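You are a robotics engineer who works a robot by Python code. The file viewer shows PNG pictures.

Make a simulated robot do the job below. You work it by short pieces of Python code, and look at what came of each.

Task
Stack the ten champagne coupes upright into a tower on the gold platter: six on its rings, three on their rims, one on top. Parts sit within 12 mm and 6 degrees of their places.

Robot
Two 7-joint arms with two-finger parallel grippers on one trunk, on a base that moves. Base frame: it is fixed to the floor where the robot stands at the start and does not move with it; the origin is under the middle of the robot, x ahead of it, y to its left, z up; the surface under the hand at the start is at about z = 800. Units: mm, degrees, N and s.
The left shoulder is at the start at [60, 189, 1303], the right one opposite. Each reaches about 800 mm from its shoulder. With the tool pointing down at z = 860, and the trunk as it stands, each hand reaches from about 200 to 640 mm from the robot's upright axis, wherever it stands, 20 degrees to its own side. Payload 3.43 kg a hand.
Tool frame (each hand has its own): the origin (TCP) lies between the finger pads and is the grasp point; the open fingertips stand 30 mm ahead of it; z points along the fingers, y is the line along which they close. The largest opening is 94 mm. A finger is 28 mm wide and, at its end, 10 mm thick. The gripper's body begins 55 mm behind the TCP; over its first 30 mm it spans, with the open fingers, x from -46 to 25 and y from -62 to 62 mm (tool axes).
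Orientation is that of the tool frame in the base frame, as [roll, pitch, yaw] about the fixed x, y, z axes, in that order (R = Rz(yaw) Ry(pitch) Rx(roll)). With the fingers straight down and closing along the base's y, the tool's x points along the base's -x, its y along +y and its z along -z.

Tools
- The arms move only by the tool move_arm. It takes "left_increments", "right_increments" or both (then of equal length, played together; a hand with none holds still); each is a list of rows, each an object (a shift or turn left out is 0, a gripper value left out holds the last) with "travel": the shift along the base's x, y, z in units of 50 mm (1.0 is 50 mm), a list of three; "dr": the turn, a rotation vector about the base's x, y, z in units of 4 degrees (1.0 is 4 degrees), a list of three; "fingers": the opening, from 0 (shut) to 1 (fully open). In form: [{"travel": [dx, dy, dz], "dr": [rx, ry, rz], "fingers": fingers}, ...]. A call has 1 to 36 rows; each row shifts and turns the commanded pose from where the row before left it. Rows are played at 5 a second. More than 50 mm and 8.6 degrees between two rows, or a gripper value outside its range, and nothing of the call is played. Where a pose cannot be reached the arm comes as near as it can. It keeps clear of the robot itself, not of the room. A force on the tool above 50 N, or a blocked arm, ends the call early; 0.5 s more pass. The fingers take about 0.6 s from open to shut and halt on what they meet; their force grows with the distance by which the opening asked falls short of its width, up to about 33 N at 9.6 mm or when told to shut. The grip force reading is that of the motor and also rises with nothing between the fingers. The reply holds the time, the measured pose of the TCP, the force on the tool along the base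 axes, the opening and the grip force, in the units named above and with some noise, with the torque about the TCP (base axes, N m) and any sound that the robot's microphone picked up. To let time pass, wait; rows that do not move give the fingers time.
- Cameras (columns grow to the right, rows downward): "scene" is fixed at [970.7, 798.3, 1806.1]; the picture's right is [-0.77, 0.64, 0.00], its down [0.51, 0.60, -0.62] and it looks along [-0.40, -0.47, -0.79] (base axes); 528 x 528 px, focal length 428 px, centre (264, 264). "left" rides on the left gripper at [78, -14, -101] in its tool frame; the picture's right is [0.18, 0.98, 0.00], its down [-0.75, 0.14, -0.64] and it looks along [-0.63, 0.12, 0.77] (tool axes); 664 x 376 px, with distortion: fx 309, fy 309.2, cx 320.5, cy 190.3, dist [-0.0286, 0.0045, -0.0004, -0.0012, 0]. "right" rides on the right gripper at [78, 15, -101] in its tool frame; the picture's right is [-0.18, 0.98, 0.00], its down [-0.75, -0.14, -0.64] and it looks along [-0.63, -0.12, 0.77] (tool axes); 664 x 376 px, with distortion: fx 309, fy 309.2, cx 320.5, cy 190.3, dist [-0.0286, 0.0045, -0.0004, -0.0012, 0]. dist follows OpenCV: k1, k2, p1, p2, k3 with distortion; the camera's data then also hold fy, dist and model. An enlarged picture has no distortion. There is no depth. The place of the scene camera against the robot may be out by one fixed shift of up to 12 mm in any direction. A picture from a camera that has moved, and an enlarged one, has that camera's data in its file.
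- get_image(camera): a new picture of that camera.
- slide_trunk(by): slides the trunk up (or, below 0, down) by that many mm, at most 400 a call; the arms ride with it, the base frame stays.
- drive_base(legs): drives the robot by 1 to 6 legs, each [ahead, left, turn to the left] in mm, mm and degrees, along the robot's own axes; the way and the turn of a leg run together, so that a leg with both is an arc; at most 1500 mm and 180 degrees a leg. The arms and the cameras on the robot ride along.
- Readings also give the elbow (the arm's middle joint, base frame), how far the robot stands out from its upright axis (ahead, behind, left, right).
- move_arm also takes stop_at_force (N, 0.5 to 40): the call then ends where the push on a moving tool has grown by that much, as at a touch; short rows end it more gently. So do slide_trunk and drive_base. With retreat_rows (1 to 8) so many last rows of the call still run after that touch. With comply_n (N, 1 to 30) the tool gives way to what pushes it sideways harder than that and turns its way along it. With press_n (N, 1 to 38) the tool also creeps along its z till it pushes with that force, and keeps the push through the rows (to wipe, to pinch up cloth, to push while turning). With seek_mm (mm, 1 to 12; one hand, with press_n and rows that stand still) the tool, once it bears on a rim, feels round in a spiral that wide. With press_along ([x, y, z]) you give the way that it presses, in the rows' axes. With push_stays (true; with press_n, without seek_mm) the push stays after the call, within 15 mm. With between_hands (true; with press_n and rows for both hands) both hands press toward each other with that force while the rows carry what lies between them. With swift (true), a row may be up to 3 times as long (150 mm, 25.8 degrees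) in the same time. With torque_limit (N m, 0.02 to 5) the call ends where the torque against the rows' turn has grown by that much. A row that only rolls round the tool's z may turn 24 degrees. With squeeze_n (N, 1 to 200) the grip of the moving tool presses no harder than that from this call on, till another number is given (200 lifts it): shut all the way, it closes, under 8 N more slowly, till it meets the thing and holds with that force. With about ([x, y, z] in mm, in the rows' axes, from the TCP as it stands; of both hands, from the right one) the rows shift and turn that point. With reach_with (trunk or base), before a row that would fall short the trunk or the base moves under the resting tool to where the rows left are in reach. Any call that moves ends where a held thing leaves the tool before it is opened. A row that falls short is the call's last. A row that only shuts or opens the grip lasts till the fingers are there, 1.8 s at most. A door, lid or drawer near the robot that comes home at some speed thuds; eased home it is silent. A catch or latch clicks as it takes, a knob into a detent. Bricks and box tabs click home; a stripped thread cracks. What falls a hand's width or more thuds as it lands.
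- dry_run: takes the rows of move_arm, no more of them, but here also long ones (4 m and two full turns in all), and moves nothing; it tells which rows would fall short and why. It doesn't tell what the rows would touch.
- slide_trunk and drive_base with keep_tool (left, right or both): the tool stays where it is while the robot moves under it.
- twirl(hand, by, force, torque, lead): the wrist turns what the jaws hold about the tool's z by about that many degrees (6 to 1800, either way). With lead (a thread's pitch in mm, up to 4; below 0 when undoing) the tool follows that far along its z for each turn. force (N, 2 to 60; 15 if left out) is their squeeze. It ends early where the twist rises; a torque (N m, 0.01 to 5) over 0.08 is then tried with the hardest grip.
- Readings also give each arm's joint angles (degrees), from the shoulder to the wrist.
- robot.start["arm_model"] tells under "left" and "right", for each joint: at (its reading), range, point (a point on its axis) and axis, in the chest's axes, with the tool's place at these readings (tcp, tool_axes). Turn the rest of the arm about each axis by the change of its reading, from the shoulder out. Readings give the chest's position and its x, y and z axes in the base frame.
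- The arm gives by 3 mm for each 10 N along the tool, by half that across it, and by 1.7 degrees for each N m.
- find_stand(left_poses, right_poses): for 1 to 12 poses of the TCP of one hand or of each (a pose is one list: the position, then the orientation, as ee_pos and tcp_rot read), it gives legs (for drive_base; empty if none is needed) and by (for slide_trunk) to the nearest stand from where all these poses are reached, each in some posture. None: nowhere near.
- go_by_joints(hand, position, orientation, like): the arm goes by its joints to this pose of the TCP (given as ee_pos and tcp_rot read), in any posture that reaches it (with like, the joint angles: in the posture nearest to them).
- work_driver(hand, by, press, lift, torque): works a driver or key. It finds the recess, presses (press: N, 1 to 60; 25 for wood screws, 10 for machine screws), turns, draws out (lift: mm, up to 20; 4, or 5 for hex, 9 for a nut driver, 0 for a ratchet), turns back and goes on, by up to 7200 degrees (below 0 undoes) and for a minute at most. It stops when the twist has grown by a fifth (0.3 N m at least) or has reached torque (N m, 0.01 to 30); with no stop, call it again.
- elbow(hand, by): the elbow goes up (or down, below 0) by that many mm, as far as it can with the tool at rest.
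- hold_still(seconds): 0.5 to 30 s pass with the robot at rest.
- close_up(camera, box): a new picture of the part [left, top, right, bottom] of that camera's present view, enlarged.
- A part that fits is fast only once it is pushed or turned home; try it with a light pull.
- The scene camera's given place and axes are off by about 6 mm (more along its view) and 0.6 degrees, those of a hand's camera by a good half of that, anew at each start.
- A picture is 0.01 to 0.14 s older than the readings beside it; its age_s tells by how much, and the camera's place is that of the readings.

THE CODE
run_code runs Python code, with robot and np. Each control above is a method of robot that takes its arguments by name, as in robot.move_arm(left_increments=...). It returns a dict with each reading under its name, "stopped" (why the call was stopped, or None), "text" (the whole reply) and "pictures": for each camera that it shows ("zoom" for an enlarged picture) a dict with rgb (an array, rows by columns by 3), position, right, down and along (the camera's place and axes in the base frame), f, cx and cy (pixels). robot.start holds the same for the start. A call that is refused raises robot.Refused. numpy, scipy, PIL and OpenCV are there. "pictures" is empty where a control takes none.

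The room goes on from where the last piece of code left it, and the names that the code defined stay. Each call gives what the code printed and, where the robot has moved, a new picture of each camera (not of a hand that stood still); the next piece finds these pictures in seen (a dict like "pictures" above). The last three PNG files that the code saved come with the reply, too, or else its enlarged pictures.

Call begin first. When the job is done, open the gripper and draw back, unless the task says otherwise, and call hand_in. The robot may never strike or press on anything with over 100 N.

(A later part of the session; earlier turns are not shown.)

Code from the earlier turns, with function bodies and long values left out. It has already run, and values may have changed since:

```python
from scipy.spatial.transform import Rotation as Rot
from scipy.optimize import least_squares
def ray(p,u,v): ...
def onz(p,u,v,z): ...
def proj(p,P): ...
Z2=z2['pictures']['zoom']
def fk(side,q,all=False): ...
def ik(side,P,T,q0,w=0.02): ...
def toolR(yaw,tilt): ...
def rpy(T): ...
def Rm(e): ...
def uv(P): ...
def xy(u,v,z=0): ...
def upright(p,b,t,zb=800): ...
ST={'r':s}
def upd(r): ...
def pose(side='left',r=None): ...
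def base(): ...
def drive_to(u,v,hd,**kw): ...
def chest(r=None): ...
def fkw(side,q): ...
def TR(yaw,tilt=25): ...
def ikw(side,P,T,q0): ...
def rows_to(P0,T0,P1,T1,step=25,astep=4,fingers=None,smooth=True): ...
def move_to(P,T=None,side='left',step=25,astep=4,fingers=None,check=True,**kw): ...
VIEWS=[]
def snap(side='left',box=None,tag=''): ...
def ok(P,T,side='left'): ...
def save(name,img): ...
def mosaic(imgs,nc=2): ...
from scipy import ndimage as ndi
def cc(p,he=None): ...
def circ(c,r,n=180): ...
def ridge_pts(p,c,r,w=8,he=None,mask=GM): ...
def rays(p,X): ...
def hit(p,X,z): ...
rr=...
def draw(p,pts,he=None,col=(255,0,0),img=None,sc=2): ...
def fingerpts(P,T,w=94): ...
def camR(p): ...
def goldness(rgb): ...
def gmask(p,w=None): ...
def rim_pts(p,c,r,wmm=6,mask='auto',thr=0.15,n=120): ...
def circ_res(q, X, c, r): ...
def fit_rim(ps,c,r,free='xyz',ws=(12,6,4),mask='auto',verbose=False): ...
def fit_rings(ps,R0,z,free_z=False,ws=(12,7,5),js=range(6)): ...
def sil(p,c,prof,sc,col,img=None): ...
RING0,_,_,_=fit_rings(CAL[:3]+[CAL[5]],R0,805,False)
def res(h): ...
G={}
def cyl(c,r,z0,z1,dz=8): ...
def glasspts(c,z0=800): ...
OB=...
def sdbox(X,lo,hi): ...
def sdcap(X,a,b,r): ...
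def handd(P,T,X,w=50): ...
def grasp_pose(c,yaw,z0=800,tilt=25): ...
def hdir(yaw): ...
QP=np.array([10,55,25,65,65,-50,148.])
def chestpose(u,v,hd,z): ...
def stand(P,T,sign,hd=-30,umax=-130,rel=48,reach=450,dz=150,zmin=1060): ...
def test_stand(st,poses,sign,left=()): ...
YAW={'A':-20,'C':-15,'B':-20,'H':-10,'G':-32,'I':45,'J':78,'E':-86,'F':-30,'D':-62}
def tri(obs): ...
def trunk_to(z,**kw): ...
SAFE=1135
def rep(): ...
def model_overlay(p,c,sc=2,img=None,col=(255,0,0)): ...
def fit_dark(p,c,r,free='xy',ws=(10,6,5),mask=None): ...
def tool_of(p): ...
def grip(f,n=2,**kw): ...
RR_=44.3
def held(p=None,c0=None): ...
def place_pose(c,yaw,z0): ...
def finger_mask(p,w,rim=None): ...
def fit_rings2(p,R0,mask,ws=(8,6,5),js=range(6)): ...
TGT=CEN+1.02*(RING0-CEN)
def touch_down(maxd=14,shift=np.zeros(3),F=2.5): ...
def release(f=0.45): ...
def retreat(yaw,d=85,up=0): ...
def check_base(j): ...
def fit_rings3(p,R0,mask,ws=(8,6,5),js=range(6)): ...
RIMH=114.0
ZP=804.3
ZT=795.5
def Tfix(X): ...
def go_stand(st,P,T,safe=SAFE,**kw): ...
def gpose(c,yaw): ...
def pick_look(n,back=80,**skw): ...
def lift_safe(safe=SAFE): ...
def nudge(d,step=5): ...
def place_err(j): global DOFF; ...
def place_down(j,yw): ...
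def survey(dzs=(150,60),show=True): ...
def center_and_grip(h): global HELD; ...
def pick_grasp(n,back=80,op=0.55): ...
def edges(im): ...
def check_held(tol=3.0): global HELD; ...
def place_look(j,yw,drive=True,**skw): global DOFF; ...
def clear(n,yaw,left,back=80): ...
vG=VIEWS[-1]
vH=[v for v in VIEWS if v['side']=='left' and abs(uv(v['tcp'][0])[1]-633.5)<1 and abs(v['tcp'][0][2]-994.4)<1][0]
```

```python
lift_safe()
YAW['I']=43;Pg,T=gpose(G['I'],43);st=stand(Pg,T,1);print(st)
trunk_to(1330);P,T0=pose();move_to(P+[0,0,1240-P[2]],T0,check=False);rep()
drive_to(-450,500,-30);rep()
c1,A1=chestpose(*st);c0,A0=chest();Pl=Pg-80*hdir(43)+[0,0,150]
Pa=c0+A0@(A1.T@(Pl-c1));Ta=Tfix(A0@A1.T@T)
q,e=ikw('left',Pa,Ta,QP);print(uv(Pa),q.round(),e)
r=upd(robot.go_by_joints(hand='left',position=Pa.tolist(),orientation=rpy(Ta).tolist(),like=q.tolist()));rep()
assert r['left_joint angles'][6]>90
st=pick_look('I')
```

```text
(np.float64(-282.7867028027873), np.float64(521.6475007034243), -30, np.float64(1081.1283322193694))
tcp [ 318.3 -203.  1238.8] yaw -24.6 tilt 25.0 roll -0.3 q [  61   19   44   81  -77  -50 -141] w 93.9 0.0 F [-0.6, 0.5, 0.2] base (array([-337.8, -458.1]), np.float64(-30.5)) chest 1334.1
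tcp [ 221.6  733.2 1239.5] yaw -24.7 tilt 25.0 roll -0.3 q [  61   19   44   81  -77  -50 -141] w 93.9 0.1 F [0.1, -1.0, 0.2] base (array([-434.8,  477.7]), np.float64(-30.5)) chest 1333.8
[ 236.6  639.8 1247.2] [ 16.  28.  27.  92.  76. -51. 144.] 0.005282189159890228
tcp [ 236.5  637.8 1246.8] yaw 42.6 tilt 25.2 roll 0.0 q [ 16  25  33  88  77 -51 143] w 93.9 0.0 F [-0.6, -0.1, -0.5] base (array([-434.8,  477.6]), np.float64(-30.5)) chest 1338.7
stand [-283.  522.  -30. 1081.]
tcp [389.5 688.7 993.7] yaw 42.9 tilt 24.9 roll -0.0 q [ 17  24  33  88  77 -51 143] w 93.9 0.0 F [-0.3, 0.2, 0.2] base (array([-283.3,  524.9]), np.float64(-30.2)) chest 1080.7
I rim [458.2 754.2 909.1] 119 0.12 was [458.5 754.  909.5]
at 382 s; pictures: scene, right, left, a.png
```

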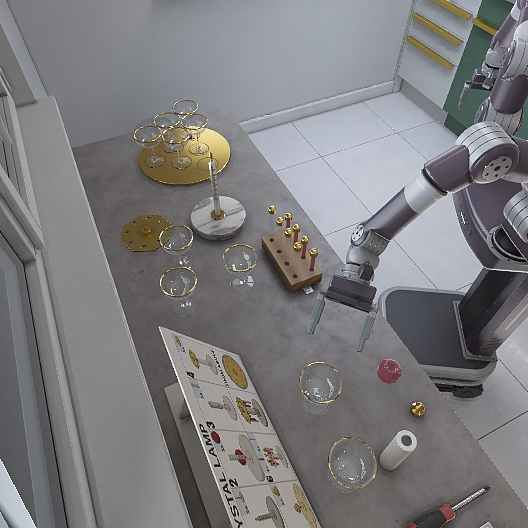

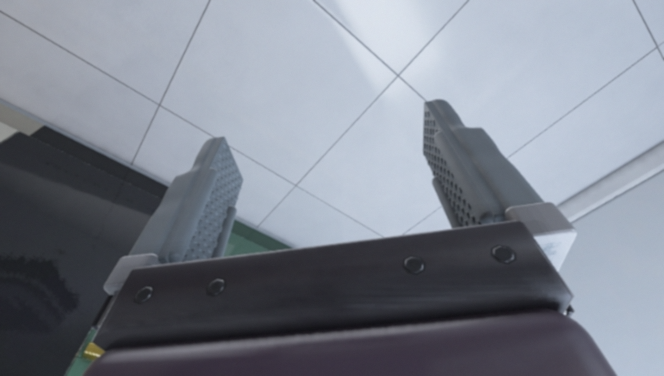

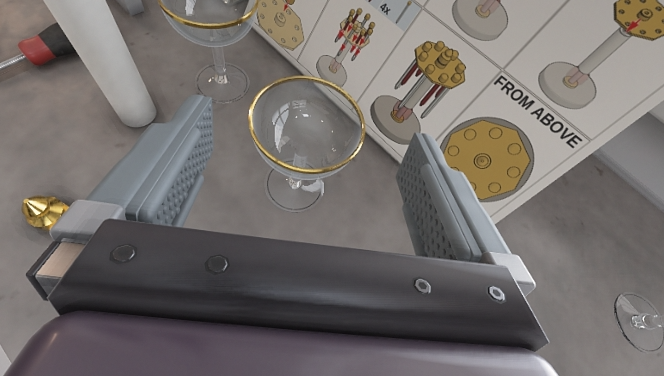

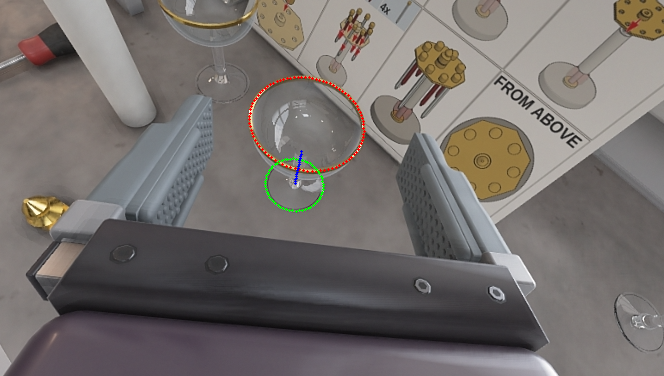

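```python
vI=VIEWS[-1];q=cc(vI)
print('tube base',uv(onz(q,134,108,ZT)),'J foot',uv(onz(q,221,82,ZT+2)),'card low edge',[uv(onz(q,*x,ZT+3)) for x in [(262,36),(395,160),(492,226)]])
pick_grasp('I')
Pp,T=place_pose(TGT[5],-12,ZP);st=stand(Pp,T,1);print(np.round(st));test_stand(st,[(Pp,T),(Pp-80*hdir(-12),T),(Pp-80*hdir(-12)+[0,0,140],T)],1,'DEF')
```

```text
tube base [375.9 938.5 795.5] J foot [476.4 916.4 797.5] card low edge [array([569.1, 954.9, 798.5]), array([575.6, 703.6, 798.5]), array([606.2, 570.3, 798.5])]
foot-rim [-0.8 -0.3] 59 0.05
rim in tool [ 65.8   2.1 -11.3] 59 0.14 d [ 2.  -0.7 -0.6]
rim in tool [ 66.4   0.2 -12.2] 57 0.13 d [0.3 0.3 0.3]
shut 11.9 19.1 [ 66.2   0.  -13. ] [ 66.    0.1 -12.6] [0.31, -0.04, -0.25]
lifted [ 66.    0.  -12.6] 57 0.13 11.9 [0.04, -0.06, -1.08]
tcp [446.8 741.5 865.2] yaw 42.8 tilt 25.5 roll -0.1 q [ 25  49  35  66  65 -47 150] w 11.9 19.4 F [-0.2, -0.3, -0.9] base (array([-283.4,  524.9]), np.float64(-30.2)) chest 1080.7
[-165.  152.  -30. 1090.]
    [-30  55  29  68  63 -49 152] 0.0 arm clr 223 lampbase
    [-39  47  35  78  66 -56 161] 0.0 arm clr 273 lampbase
    [-39  28  28  91  76 -51 145] 0.0 arm clr 322 post
at 395 s; pictures: scene, left, a.png
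```

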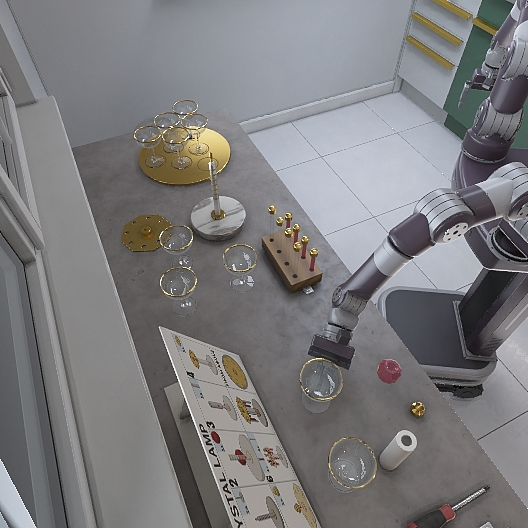

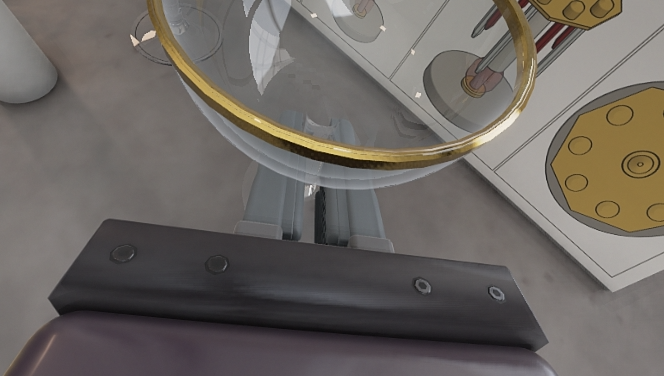

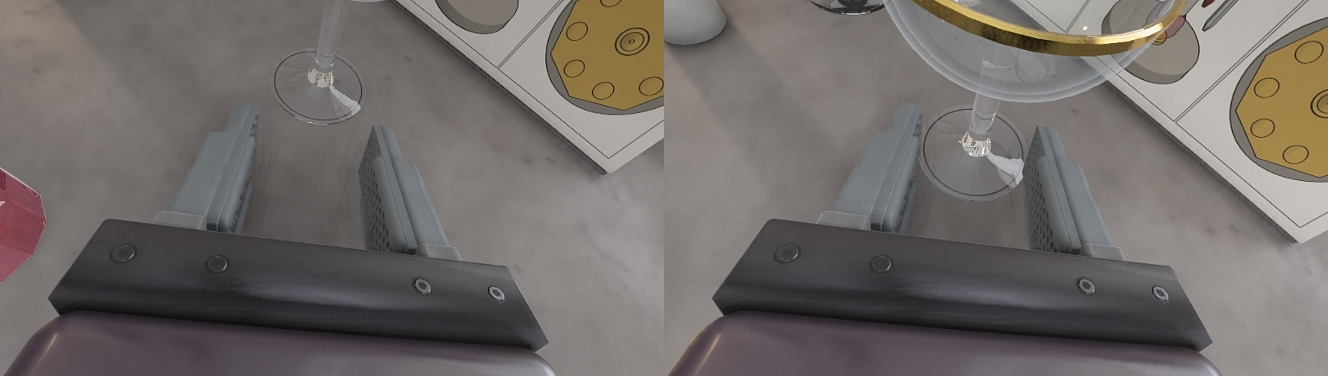

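```python
place_look(5,-12)
```

```text
stand [-165.  152.  -30. 1090.]
held [ 65.6  -0.  -12.1] 58 0.11 11.9
held [ 65.6   0.3 -13.6] 50 0.3 11.9
high [3.3 0.3 0. ] [[(0, 28), (1, 5), (2, 10), (3, 42), (4, 18)], np.float64(0.23), array([0.22, 0.25])]
tcp [ 317.7 -126.4  878. ] yaw -12.5 tilt 25.0 roll 0.3 q [-38  39  44  75  67 -54 158] w 11.9 19.4 F [-0.2, 0.1, -1.7] base (array([-159.3,  147.9]), np.float64(-30.1)) chest 1093.7
low [0.5 0.6 0. ] [[(0, 18), (1, 48), (2, 59), (3, 50), (4, 24), (5, 42)], np.float64(0.28), array([0.16, 0.17])]
at 417 s; pictures: scene, right, left, a.png
```

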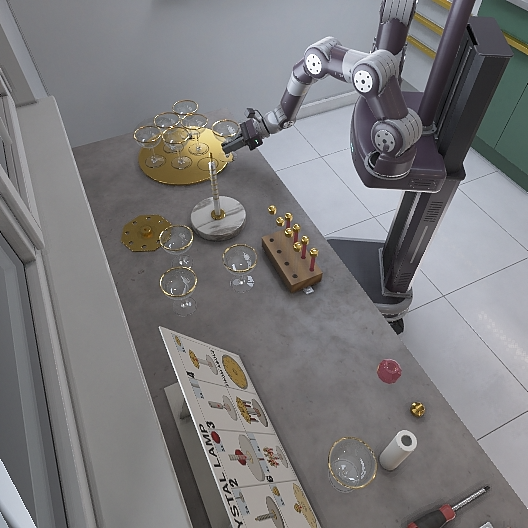

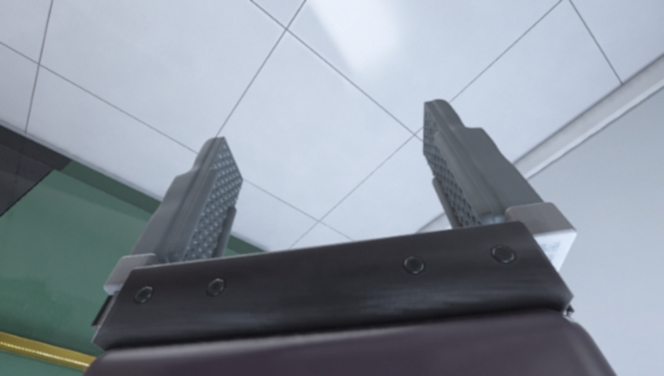

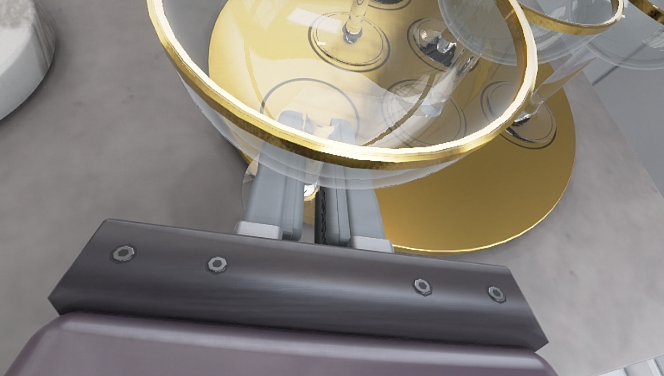

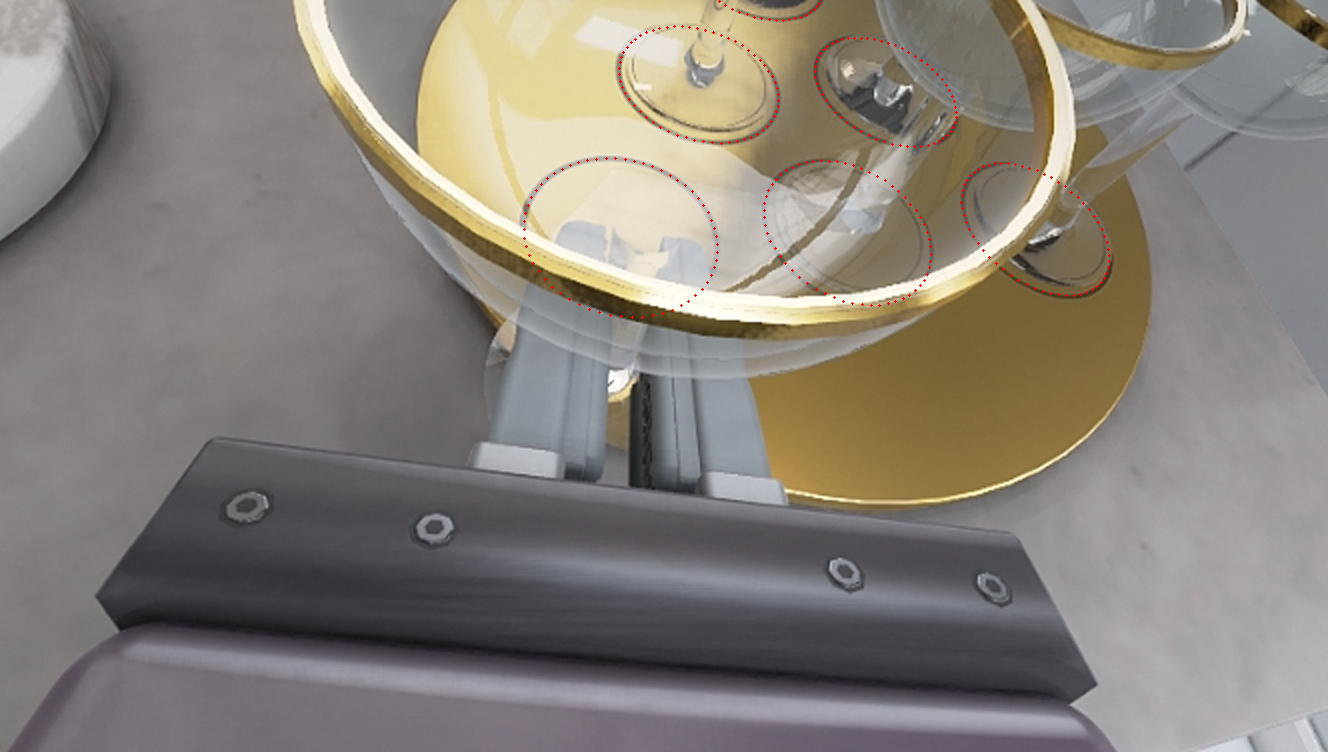

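```python
HELD=np.array([65.9,0.1,-12.6])
place_down(5,-12)
survey()
```

```text
err [21.4 -5.1 -4.5] ringfit [ 2.1 -0.7  0. ] [[(0, 33), (1, 47), (2, 68), (3, 51), (4, 54), (5, 13)], np.float64(0.33), array([0.16, 0.15])]
err [ 0.7  0.9 -5.4] ringfit [-2.3  1.8  0. ] [[(0, 41), (1, 42), (2, 59), (3, 58), (4, 48), (5, 9)], np.float64(0.25), array([0.15, 0.14])]
touch: stopped in row 11 (left hand): the force on the tool changed z 854.8 F [-0.4, 0.3, -0.1]
rim z 919.1 [-0.17, -0.08, -0.31]
tcp [ 306.4 -126.4  854.9] yaw -11.6 tilt 25.4 roll -0.3 q [-40  42  46  72  69 -55 159] w 42.9 0.0 F [-0.5, -0.1, 0.7] base (array([-159.3,  147.9]), np.float64(-30.1)) chest 1093.7
1 foot - target [1.5 0.2] 10 0.17
2 foot - target [ 1.7 -3.5] 13 0.14
3 foot - target [ 0.4 -0.7] 13 0.3
4 foot - target [-0.3  0.4] 21 0.29
5 foot - target [ 0.1 -0. ] 39 0.11
[1.9 1.5 0. ] 0.19 [(0, [-0.0, 0.8], 36, 0.09), (1, [0.2, -0.9], 117, 0.25), (2, [0.1, -1.0], 100, 0.2), (3, [1.3, 0.8], 118, 0.2), (4, [0.5, -0.6], 67, 0.26), (5, [-3.7, -1.4], 61, 0.34)]
[2.4 0.8 0. ] 0.16 [(0, [1.4, 0.0], 120, 0.36), (1, [1.2, -1.6], 108, 0.31), (2, [0.9, -0.7], 72, 0.31), (3, [1.9, -0.7], 75, 0.27), (4, [3.4, 1.3], 29, 0.43), (5, [-4.0, -2.4], 33, 0.42)]
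at 434 s; pictures: scene, right, left, a.png, b.png
```

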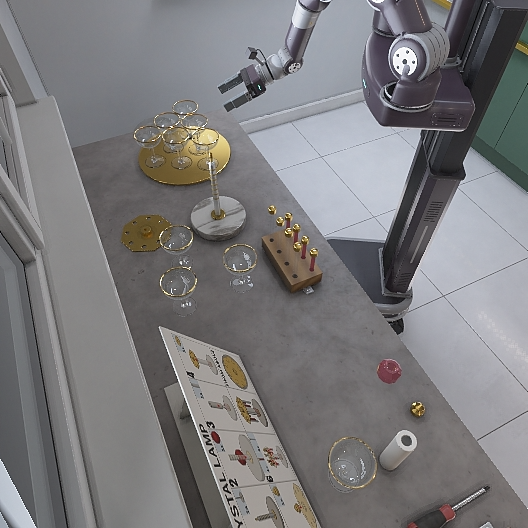

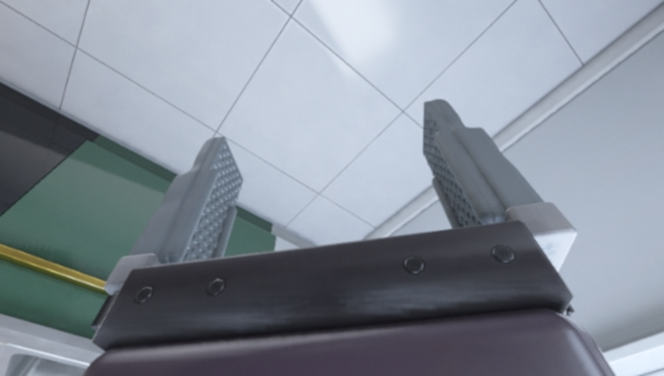

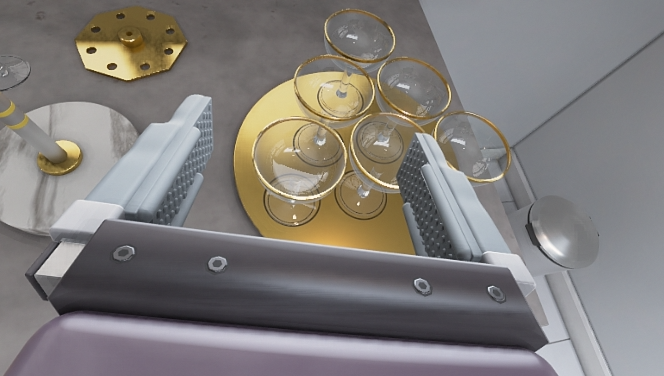

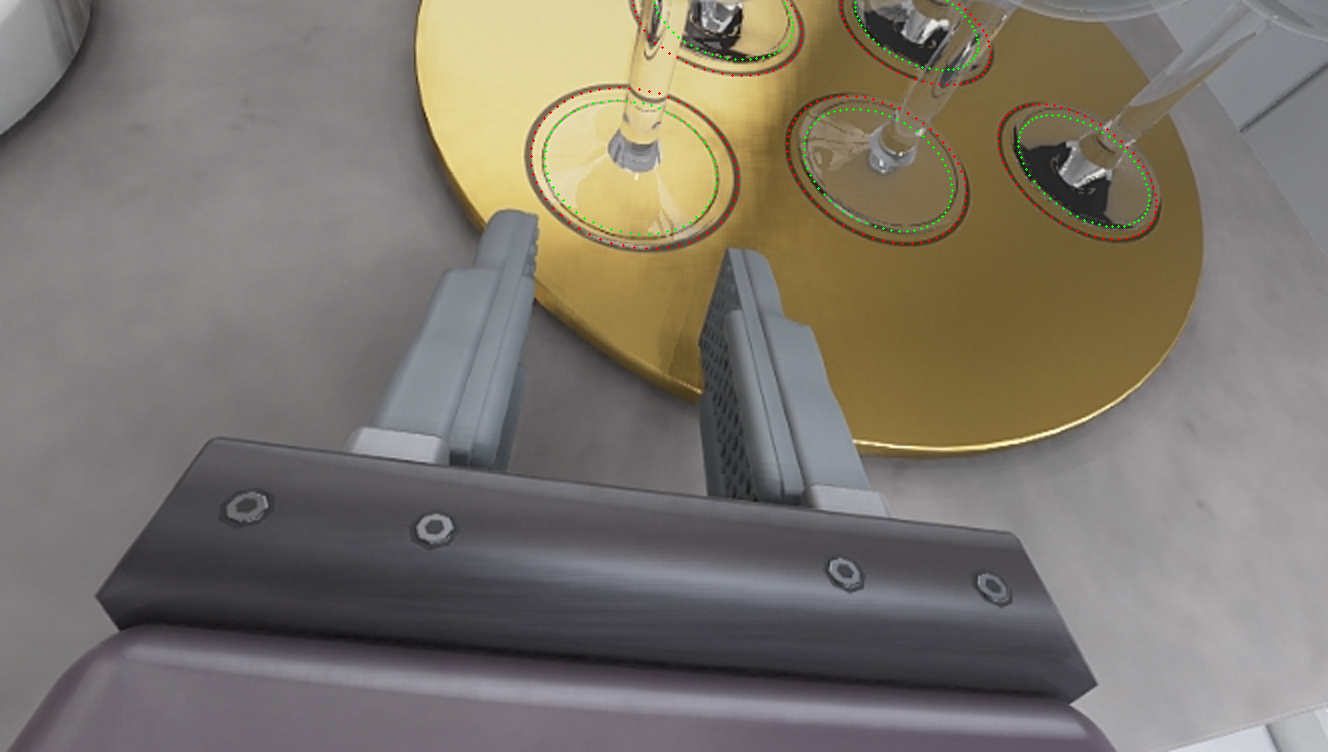

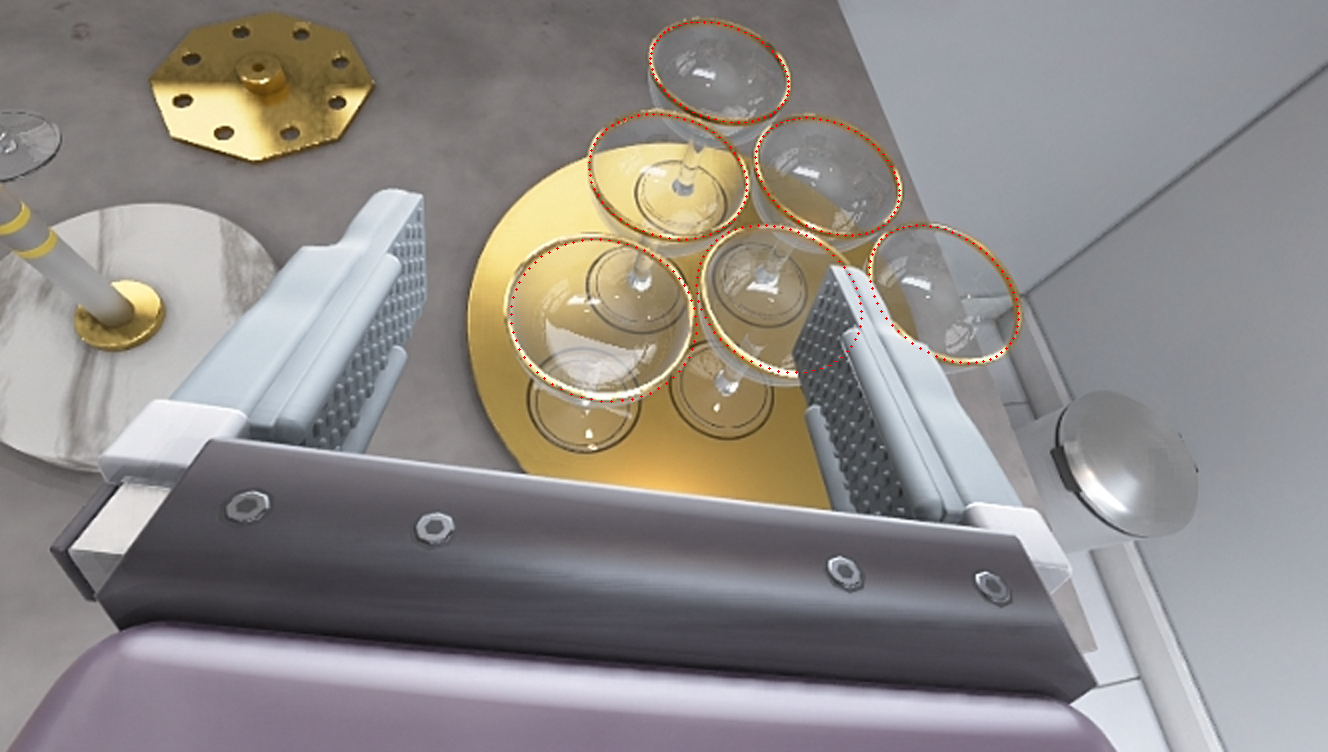

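```python
OFF={0:(1,0.1),1:(0.8,-1.4),2:(0.8,-1.2),3:(1.5,-0.5),4:(0.6,-1),5:(-1.7,-0.3)}
ACT=np.array([TGT[k]+xy(*OFF[k]) for k in range(6)])
GH=115.3
L2=np.array([ACT[list(t)].mean(0)+[0,0,GH] for t in [(0,1,2),(1,3,4),(2,4,5)]]);print([uv(x) for x in L2],[np.linalg.norm(L2[a]-L2[b]).round(1) for a,b in[(0,1),(0,2),(1,2)]])
G['J']=xy(477,916.5,ZT+RIMH);OB['tube']=cyl(xy(376,936),21,800,946)
OB['card']=np.array([xy(570+160*k,v,796+230*k) for k in np.linspace(0,1.1,20) for v in np.arange(565,1000,10)])
print([(yw,clear('J',yw,list('DEFJ'))) for yw in (70,75,80,85)])
YAW['J']=78
lift_safe()
st=pick_look('J')
```

```text
[array([ 516.8, -239.1,  919.6]), array([ 435.5, -289.2,  919.6]), array([ 431.3, -193.6,  919.6])] [np.float64(95.5), np.float64(96.9), np.float64(95.7)]
[(70, (np.float64(34.21534553020631), 'tube')), (75, (np.float64(36.43793215789353), 'tube')), (80, (np.float64(36.86567551240975), 'tube')), (85, (np.float64(36.165266563817795), 'tube'))]
stand [-130.  391.  -30. 1081.]
tcp [455.  817.6 995.6] yaw 77.8 tilt 24.9 roll 0.2 q [ 45  25  35  82  84 -54 138] w 94.0 0.1 F [0.1, -0.3, 0.0] base (array([-132.2,  389.7]), np.float64(-29.6)) chest 1082.5
J rim [476.9 917.4 908.9] 119 0.11 was [477.  916.5 909.5]
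at 450 s; pictures: scene, right, left, a.png
```

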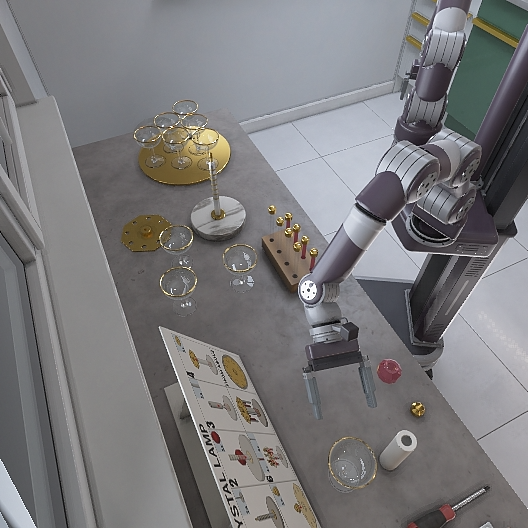

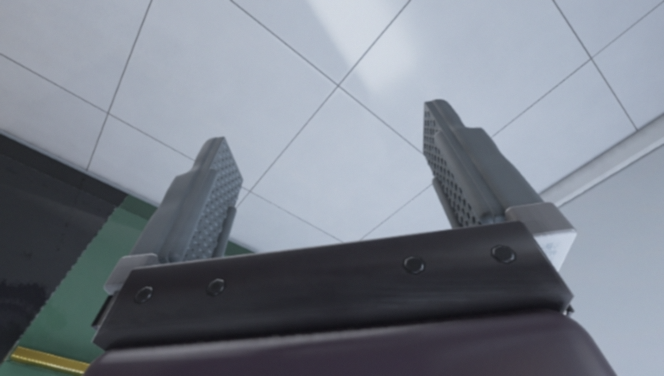

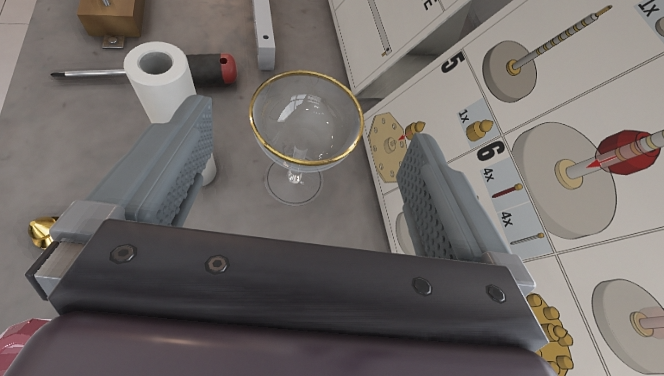

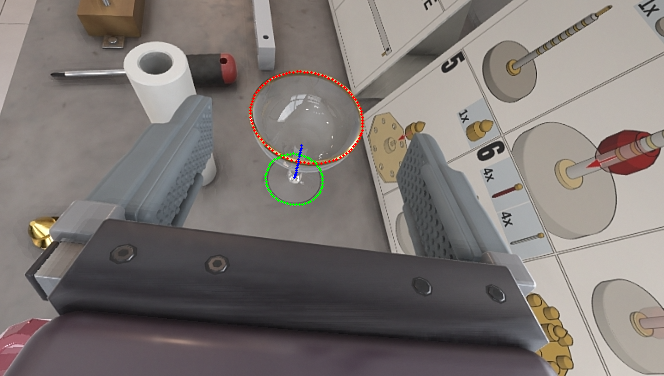

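```python
pick_grasp('J')
UP=[]
def overlay_tower(p,d,tgt=None):
    img=None
    for k in range(6):
        img=draw(p,circ(RING0[k]+d,rr,40),img=img,col=(0,255,255))
        img=draw(p,circ(ACT[k]+d+[0,0,RIMH],RR_,60),img=img)
    for c in UP: img=draw(p,circ(c+d+[0,0,RIMH],RR_,60),img=img,col=(255,0,255))
    if tgt is not None: img=draw(p,circ(tgt+d,32,40),img=img,col=(0,255,0))
    return img
def up_look(tgt,yw,hl=70,**skw):
    global DOFF
    sg=1 if ST['r']['left_joint angles'][6]>0 else -1
    Pp,T=place_pose(tgt,yw,tgt[2]);st=stand(Pp,T,sg,**skw);print('stand',np.round(st))
    Q=Pp-85*hdir(yw)+[0,0,140]
    safe=max(SAFE,Q[2]+5)
    lift_safe(safe);check_held()
    go_stand(st,Q,T,safe=safe,step=18);check_held()
    dz=float(Q[2]-pose()[0][2])
    if abs(dz)>3: upd(robot.slide_trunk(by=dz))
    Pp,T=place_pose(tgt,yw,tgt[2])
    Q=Pp-85*hdir(yw)+[0,0,30];assert ok(Q,T);r=move_to(Q,T,step=14,check=False);assert not r['stopped'];rep()
    p=snap();d,*info=fit_rings2(p,RING0,finger_mask(p,12,HELD),ws=(6,5));print('rings',uv(d),info)
    DOFF=d;save('a.png',overlay_tower(p,d,tgt))
Pp,T=place_pose(L2[0],0,L2[0][2]);st=stand(Pp,T,1);print(np.round(st));test_stand(st,[(Pp,T),(Pp-85*hdir(0),T),(Pp-85*hdir(0)+[0,0,140],T)],1,'DEF')
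up_look(L2[0],0)
```

```text
foot-rim [-0.2 -0.1] 59 0.12
rim in tool [ 68.2   1.  -11.1] 46 0.17 d [1.3 2.  1.5]
rim in tool [ 65.5  -0.2 -13.3] 56 0.15 d [-0.5 -0.8 -0. ]
shut 11.3 20.2 [ 65.5  -0.9 -13.4] [ 65.3   0.5 -13.7] [-0.24, -0.28, -0.06]
lifted [ 65.4   0.3 -13.4] 51 0.15 11.3 [0.21, -0.13, -1.49]
tcp [476.  900.2 864.2] yaw 77.8 tilt 25.2 roll 0.2 q [ 55  51  35  60  73 -49 144] w 11.3 20.4 F [0.0, -0.8, -1.8] base (array([-132.2,  389.7]), np.float64(-29.6)) chest 1082.6
[-130.  -38.  -30. 1205.]
    [-18  55  29  68  63 -49 152] 0.0 arm clr 304 post
    [-27  47  35  79  67 -56 161] 0.0 arm clr 349 post
    [-27  28  29  92  76 -52 145] 0.0 arm clr 374 post
stand [-130.  -38.  -30. 1205.]
held [ 65.2  -0.  -13.1] 59 0.27 11.3
Traceback (most recent call last):
  File "code54", line 27, in <module>
    up_look(L2[0],0)
    ~~~~~~~^^^^^^^^^
  File "code54", line 19, in up_look
    go_stand(st,Q,T,safe=safe,step=18);check_held()
    ~~~~~~~~^^^^^^^^^^^^^^^^^^^^^^^^^^
  File "code30", line 13, in go_stand
    assert ok(Pa,Tfix(Ta)); move_to(Pa,Tfix(Ta),check=False,**kw)
                            ~~~~~~~^^^^^^^^^^^^^^^^^^^^^^^^^^^^^^
  File "code7", line 15, in move_to
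    assert len(rows)<=36,len(rows)
           ^^^^^^^^^^^^^
AssertionError: 44
at 467 s; pictures: scene, right, left, a.png
```

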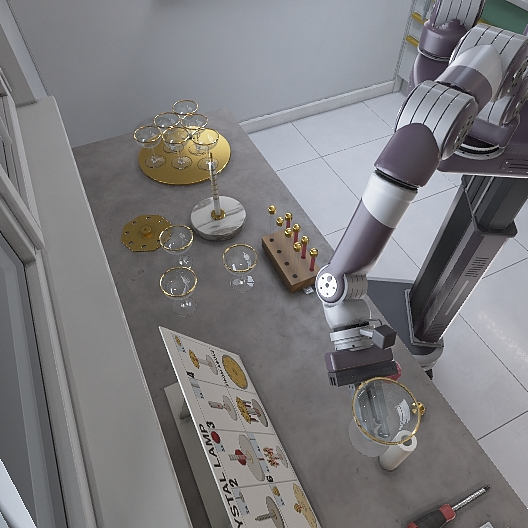

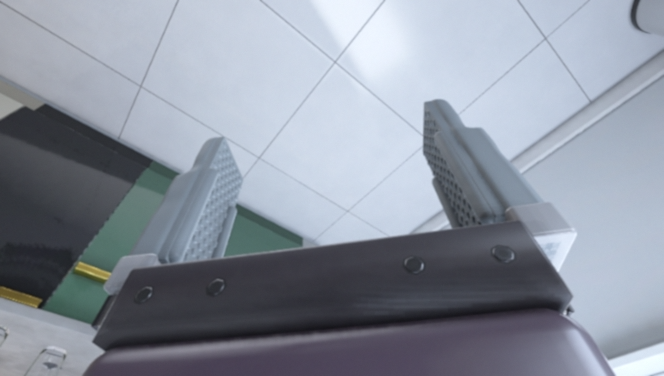

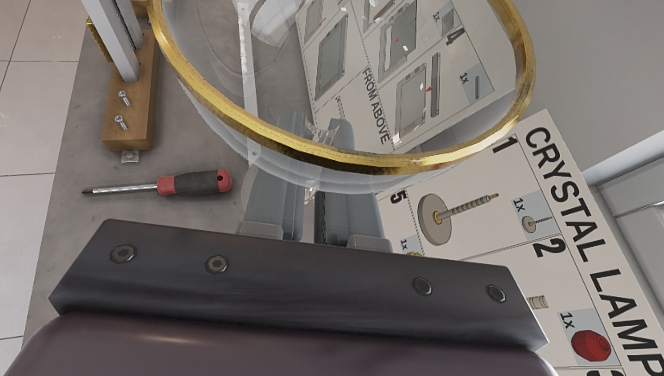

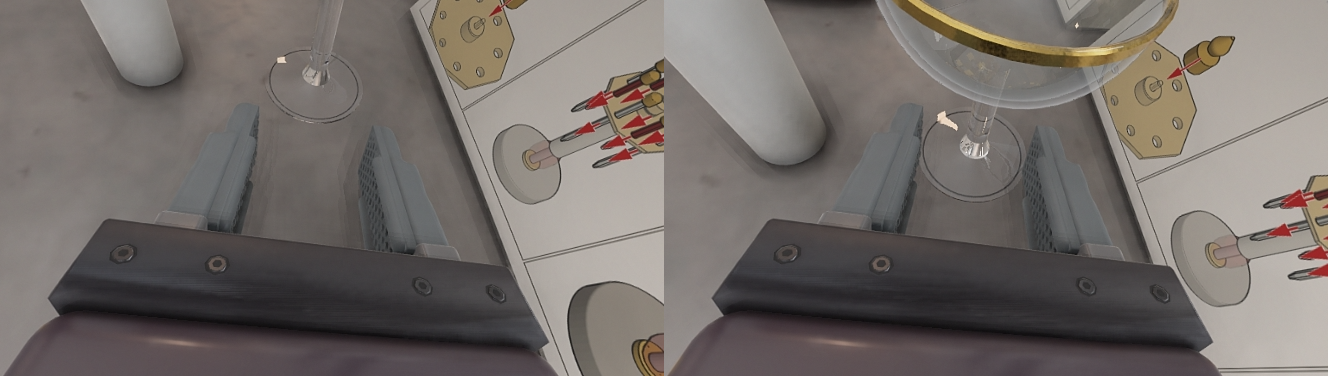

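```python
_move_to=move_to
def move_to(P,T=None,side='left',step=25,astep=4,**kw):
    P0,T0=pose(side);T=T0 if T is None else T;P=np.array(P,float)
    if len(rows_to(P0,T0,P,T,step,astep))>36:
        Tm=Rot.from_rotvec(Rot.from_matrix(T@T0.T).as_rotvec()/2).as_matrix()@T0
        r=move_to((P0+P)/2,Tm,side=side,step=step,astep=astep,**kw)
        if r['stopped']: return r
        return move_to(P,T,side=side,step=step,astep=astep,**kw)
    return _move_to(P,T,side=side,step=step,astep=astep,**kw)
up_look(L2[0],0)
```

```text
stand [-131.  -38.  -30. 1205.]
held [ 65.2  -0.  -13.1] 59 0.24 11.3
held [ 65.1   0.1 -13.6] 60 0.19 11.2
tcp [ 417.1 -240.5  998. ] yaw -0.2 tilt 25.1 roll -0.1 q [-28  36  47  74  70 -54 155] w 11.2 20.2 F [-0.1, -1.0, -0.3] base (array([-126.9,  -34.4]), np.float64(-30.2)) chest 1204.3
rings [0.6 0.7 0. ] [[(0, 3), (1, 3), (2, 38)], np.float64(0.13), array([0.32, 0.25])]
at 486 s; pictures: scene, right, left, a.png
```

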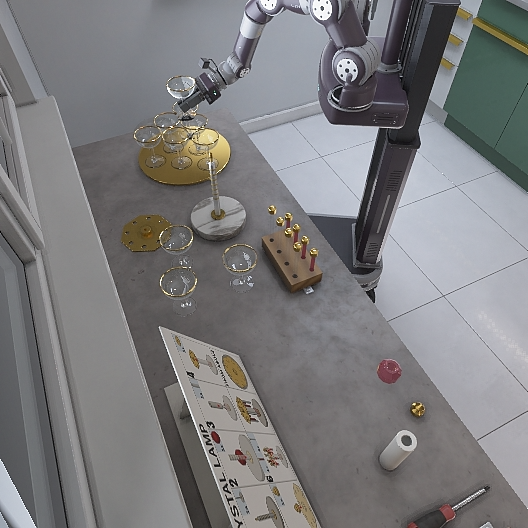

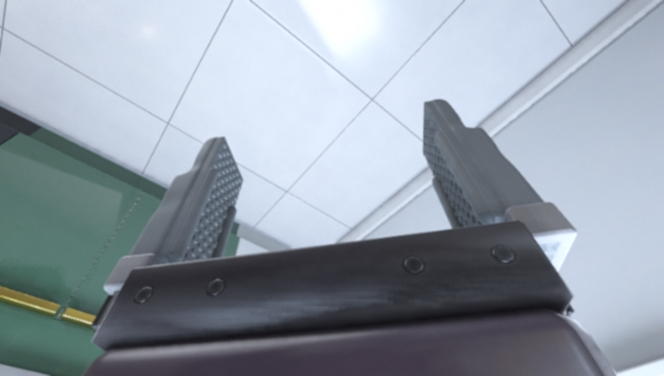

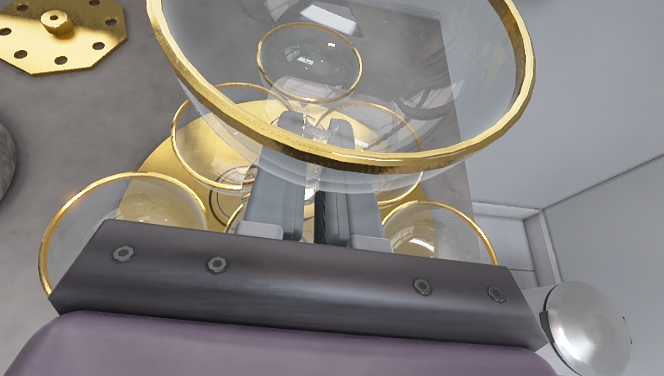

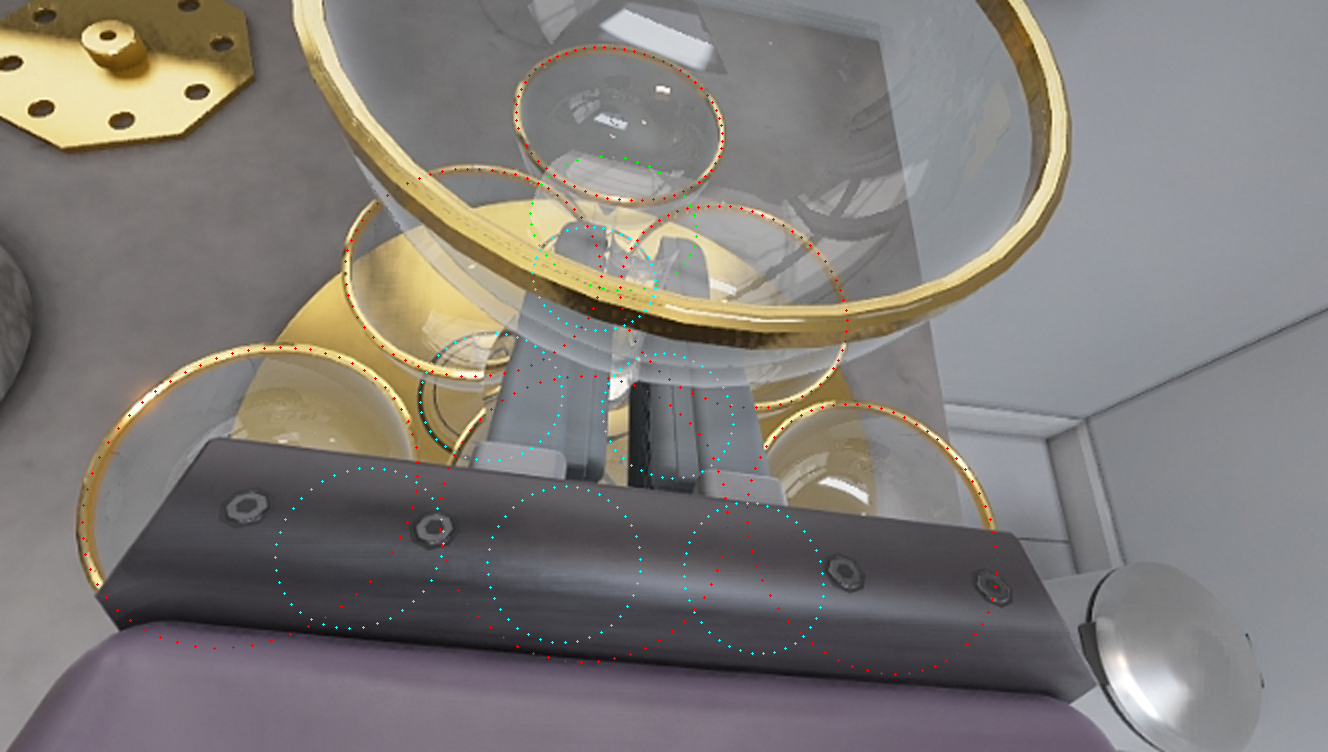

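```python
def rim_pts2(p,c,wmm,mask,bgmax=0.22,thr=0.12,n=120):
    q=cc(p); g=p.setdefault('_g',goldness(p['rgb'])); H,W=g.shape
    C=circ(c,RR_,n); X=proj(q,C); dep=(C-q['position'])@q['along']
    tan=np.roll(X,-1,0)-np.roll(X,1,0); nn=np.stack([tan[:,1],-tan[:,0]],1); nn/=np.linalg.norm(nn,axis=1)[:,None];out=[]
    for x,nv,d in zip(X,nn,dep):
        if d<20: continue
        k=p['f']/d; w=max(wmm*k,5); ts=np.arange(-w,w+.01,0.5); S=x+ts[:,None]*nv
        if S.min()<1 or S[:,0].max()>W-2 or S[:,1].max()>H-2: continue
        if mask[S[:,1].astype(int),S[:,0].astype(int)].any(): continue
        v=ndi.map_coordinates(g,[S[:,1],S[:,0]],order=1); bg=max(v[:2].mean(),v[-2:].mean()); m=v.max()
        if m-bg<thr or bg>bgmax: continue
        idx=np.nonzero(v>bg+0.35*(m-bg))[0]
        if (ts[idx[-1]]-ts[idx[0]])>5*k+2: continue
        out.append(x+nv*(ts[idx[0]]+ts[idx[-1]])/2)
    return np.array(out).reshape(-1,2)
def fit_common(p,cs,mask,ws=(6,4.5)):
    x=np.zeros(2);q=cc(p)
    for w in ws:
        O=[(c,rim_pts2(p,c+[*x,0],w,mask)) for c in cs];O=[o for o in O if len(o[1])>2]
        if not O: return np.zeros(3),0,0,None
        def res(y): return np.concatenate([circ_res(q,X,c+[*y,0],RR_)*np.linalg.norm(c-q['position'])/q['f'] for c,X in O]+[y*0.05])
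        f=least_squares(res,x+1e-3,loss='cauchy',f_scale=.4,diff_step=None);x=f.x
    return np.r_[x,0],[len(X) for c,X in O],round(np.median(np.abs(f.fun)),2),np.sqrt(np.diag(np.linalg.inv(f.jac.T@f.jac))).round(2)
def up_err(tgt,cs):
    global DOFF
    p=snap();d,*info=fit_common(p,[c+DOFF+[0,0,RIMH] for c in cs],finger_mask(p,12,HELD))
    if info[2] is not None and np.linalg.norm(d)<5:
        w=1/(1+(info[2]/0.8)**2);DOFF=DOFF+d*np.r_[w,0]
    P_,T_=tool_of(p);e=tgt+DOFF+[0,0,RIMH]-(P_+T_@HELD);print('err',uv(e),'fit',uv(d),info,'DOFF',uv(DOFF))
    return e,p
def up_approach(tgt,yw,cs):
    up_err(tgt,cs)
    Pp,T=place_pose(tgt+DOFF,yw,tgt[2])
    Q=Pp-45*hdir(yw)+[0,0,12];assert ok(Q,T);r=move_to(Q,T,step=10,check=False);assert not r['stopped']
    Q=Pp-20*hdir(yw)+[0,0,9];assert ok(Q,T);r=move_to(Q,T,step=8,check=False);assert not r['stopped']
    e,p=up_err(tgt,cs);assert np.linalg.norm(e-20*hdir(yw)+[0,0,9])<6
    nudge(e+[0,0,7]-1.5*hdir(yw))
    e,p=up_err(tgt,cs);assert np.linalg.norm(e[:2])<5
    save('a.png',overlay_tower(p,DOFF,tgt));save('b.png',snap('scene',box=[120,70,230,180])['rgb'])
    return e
e=up_approach(L2[0],0,ACT)
```

```text
err [ 84.4   2.  -29.3] fit [-0.5 -0.1  0. ] [[105, 36, 27, 27, 38], np.float64(0.24), array([0.18, 0.16])] DOFF [0.1 0.6 0. ]
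err [19.1  0.9 -6.2] fit [-0.4  1.4  0. ] [[72, 19, 10, 8], np.float64(0.14), array([0.25, 0.2 ])] DOFF [-0.2  1.9  0. ]
err [ 1.5 -0.9 -8.2] fit [ 0.4 -1.8  0. ] [[57, 24], np.float64(0.1), array([0.26, 0.21])] DOFF [0.2 0.3 0. ]
at 491 s; pictures: scene, left, a.png, b.png
```

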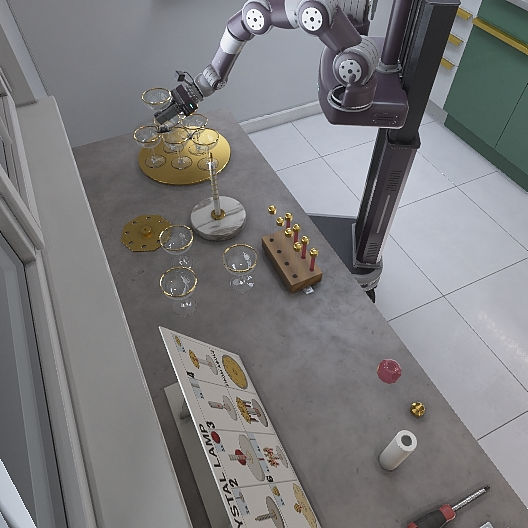

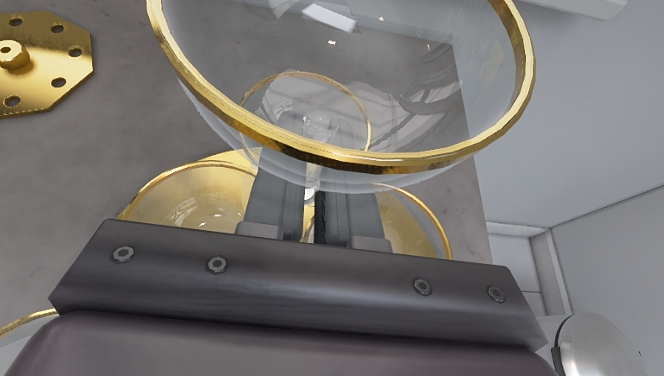

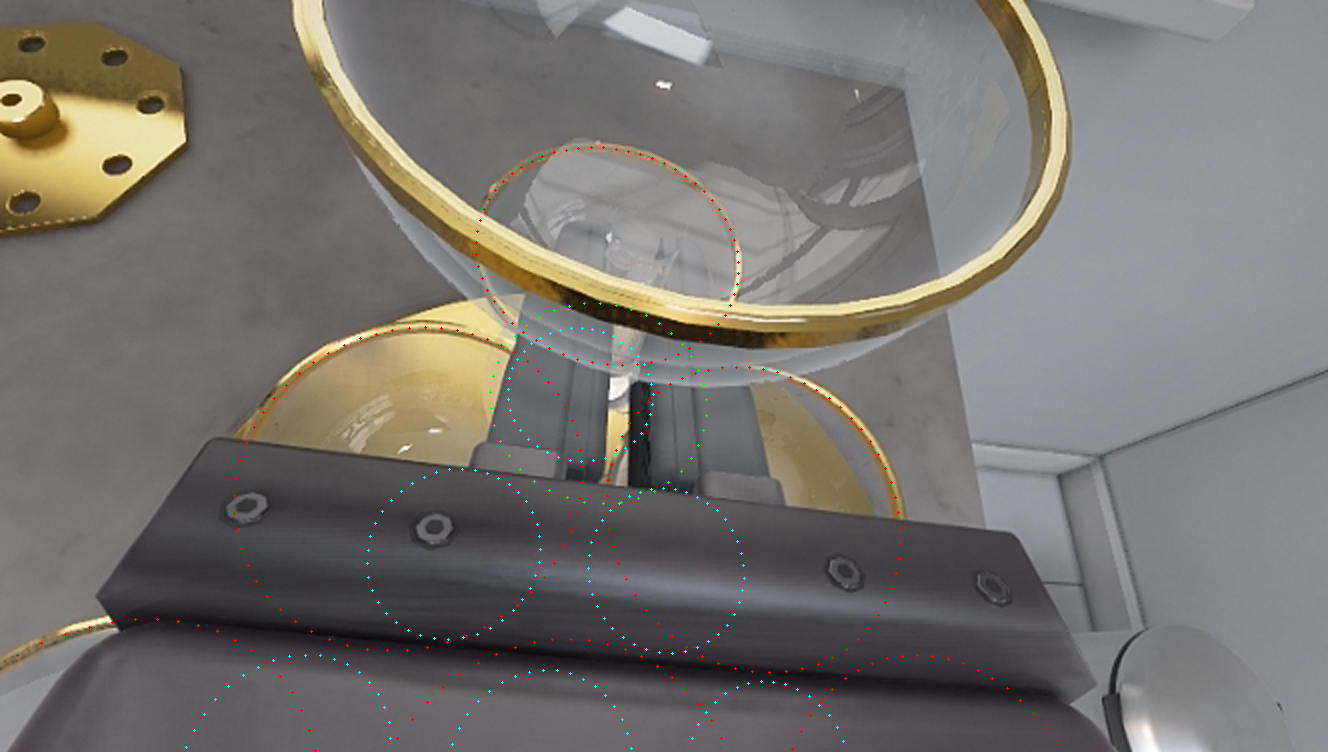

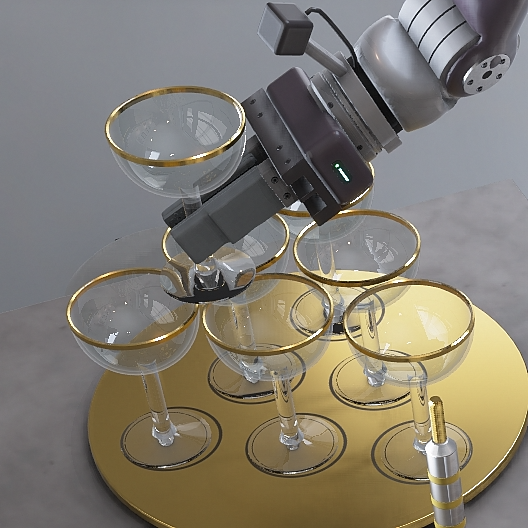

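```python
def soft_down(tgt,e):
    nudge(e*[1,1,0]+[0,0,min(0,e[2]+4.5)],step=2)
    f0=np.array(upd(robot.hold_still(seconds=1.0))['left_mean force'])
    for k in range(3):
        r=robot.move_arm(left_increments=[{'travel':[0,0,-0.35/50]}]*(18 if k==0 else 6),stop_at_force=1.6);ST['r']=r
        f1=np.array(upd(robot.hold_still(seconds=1.0))['left_mean force'])
        p=snap();P_,T_=tool_of(p);c=P_+T_@HELD
        print('stop' if r['stopped'] else 'no stop','dz',(c[2]-tgt[2]-RIMH).round(1),'dF',(f1-f0).round(2))
        if r['stopped'] or (f1-f0)[2]>0.6: break
        if c[2]-tgt[2]-RIMH<-3: raise Exception('no contact')
    return c,f1-f0
c,dF=soft_down(L2[0],e)
e,p=up_err(L2[0],ACT)
save('b.png',snap('scene',box=[125,75,215,165])['rgb'])
```

```text
stop dz 0.9 dF [0.31 0.42 0.47]
err [ 0.4  1.6 -0.9] fit [-0.5  1.3  0. ] [[59, 22], np.float64(0.1), array([0.27, 0.22])] DOFF [-0.3  1.4  0. ]
at 497 s; pictures: scene, left, b.png
```

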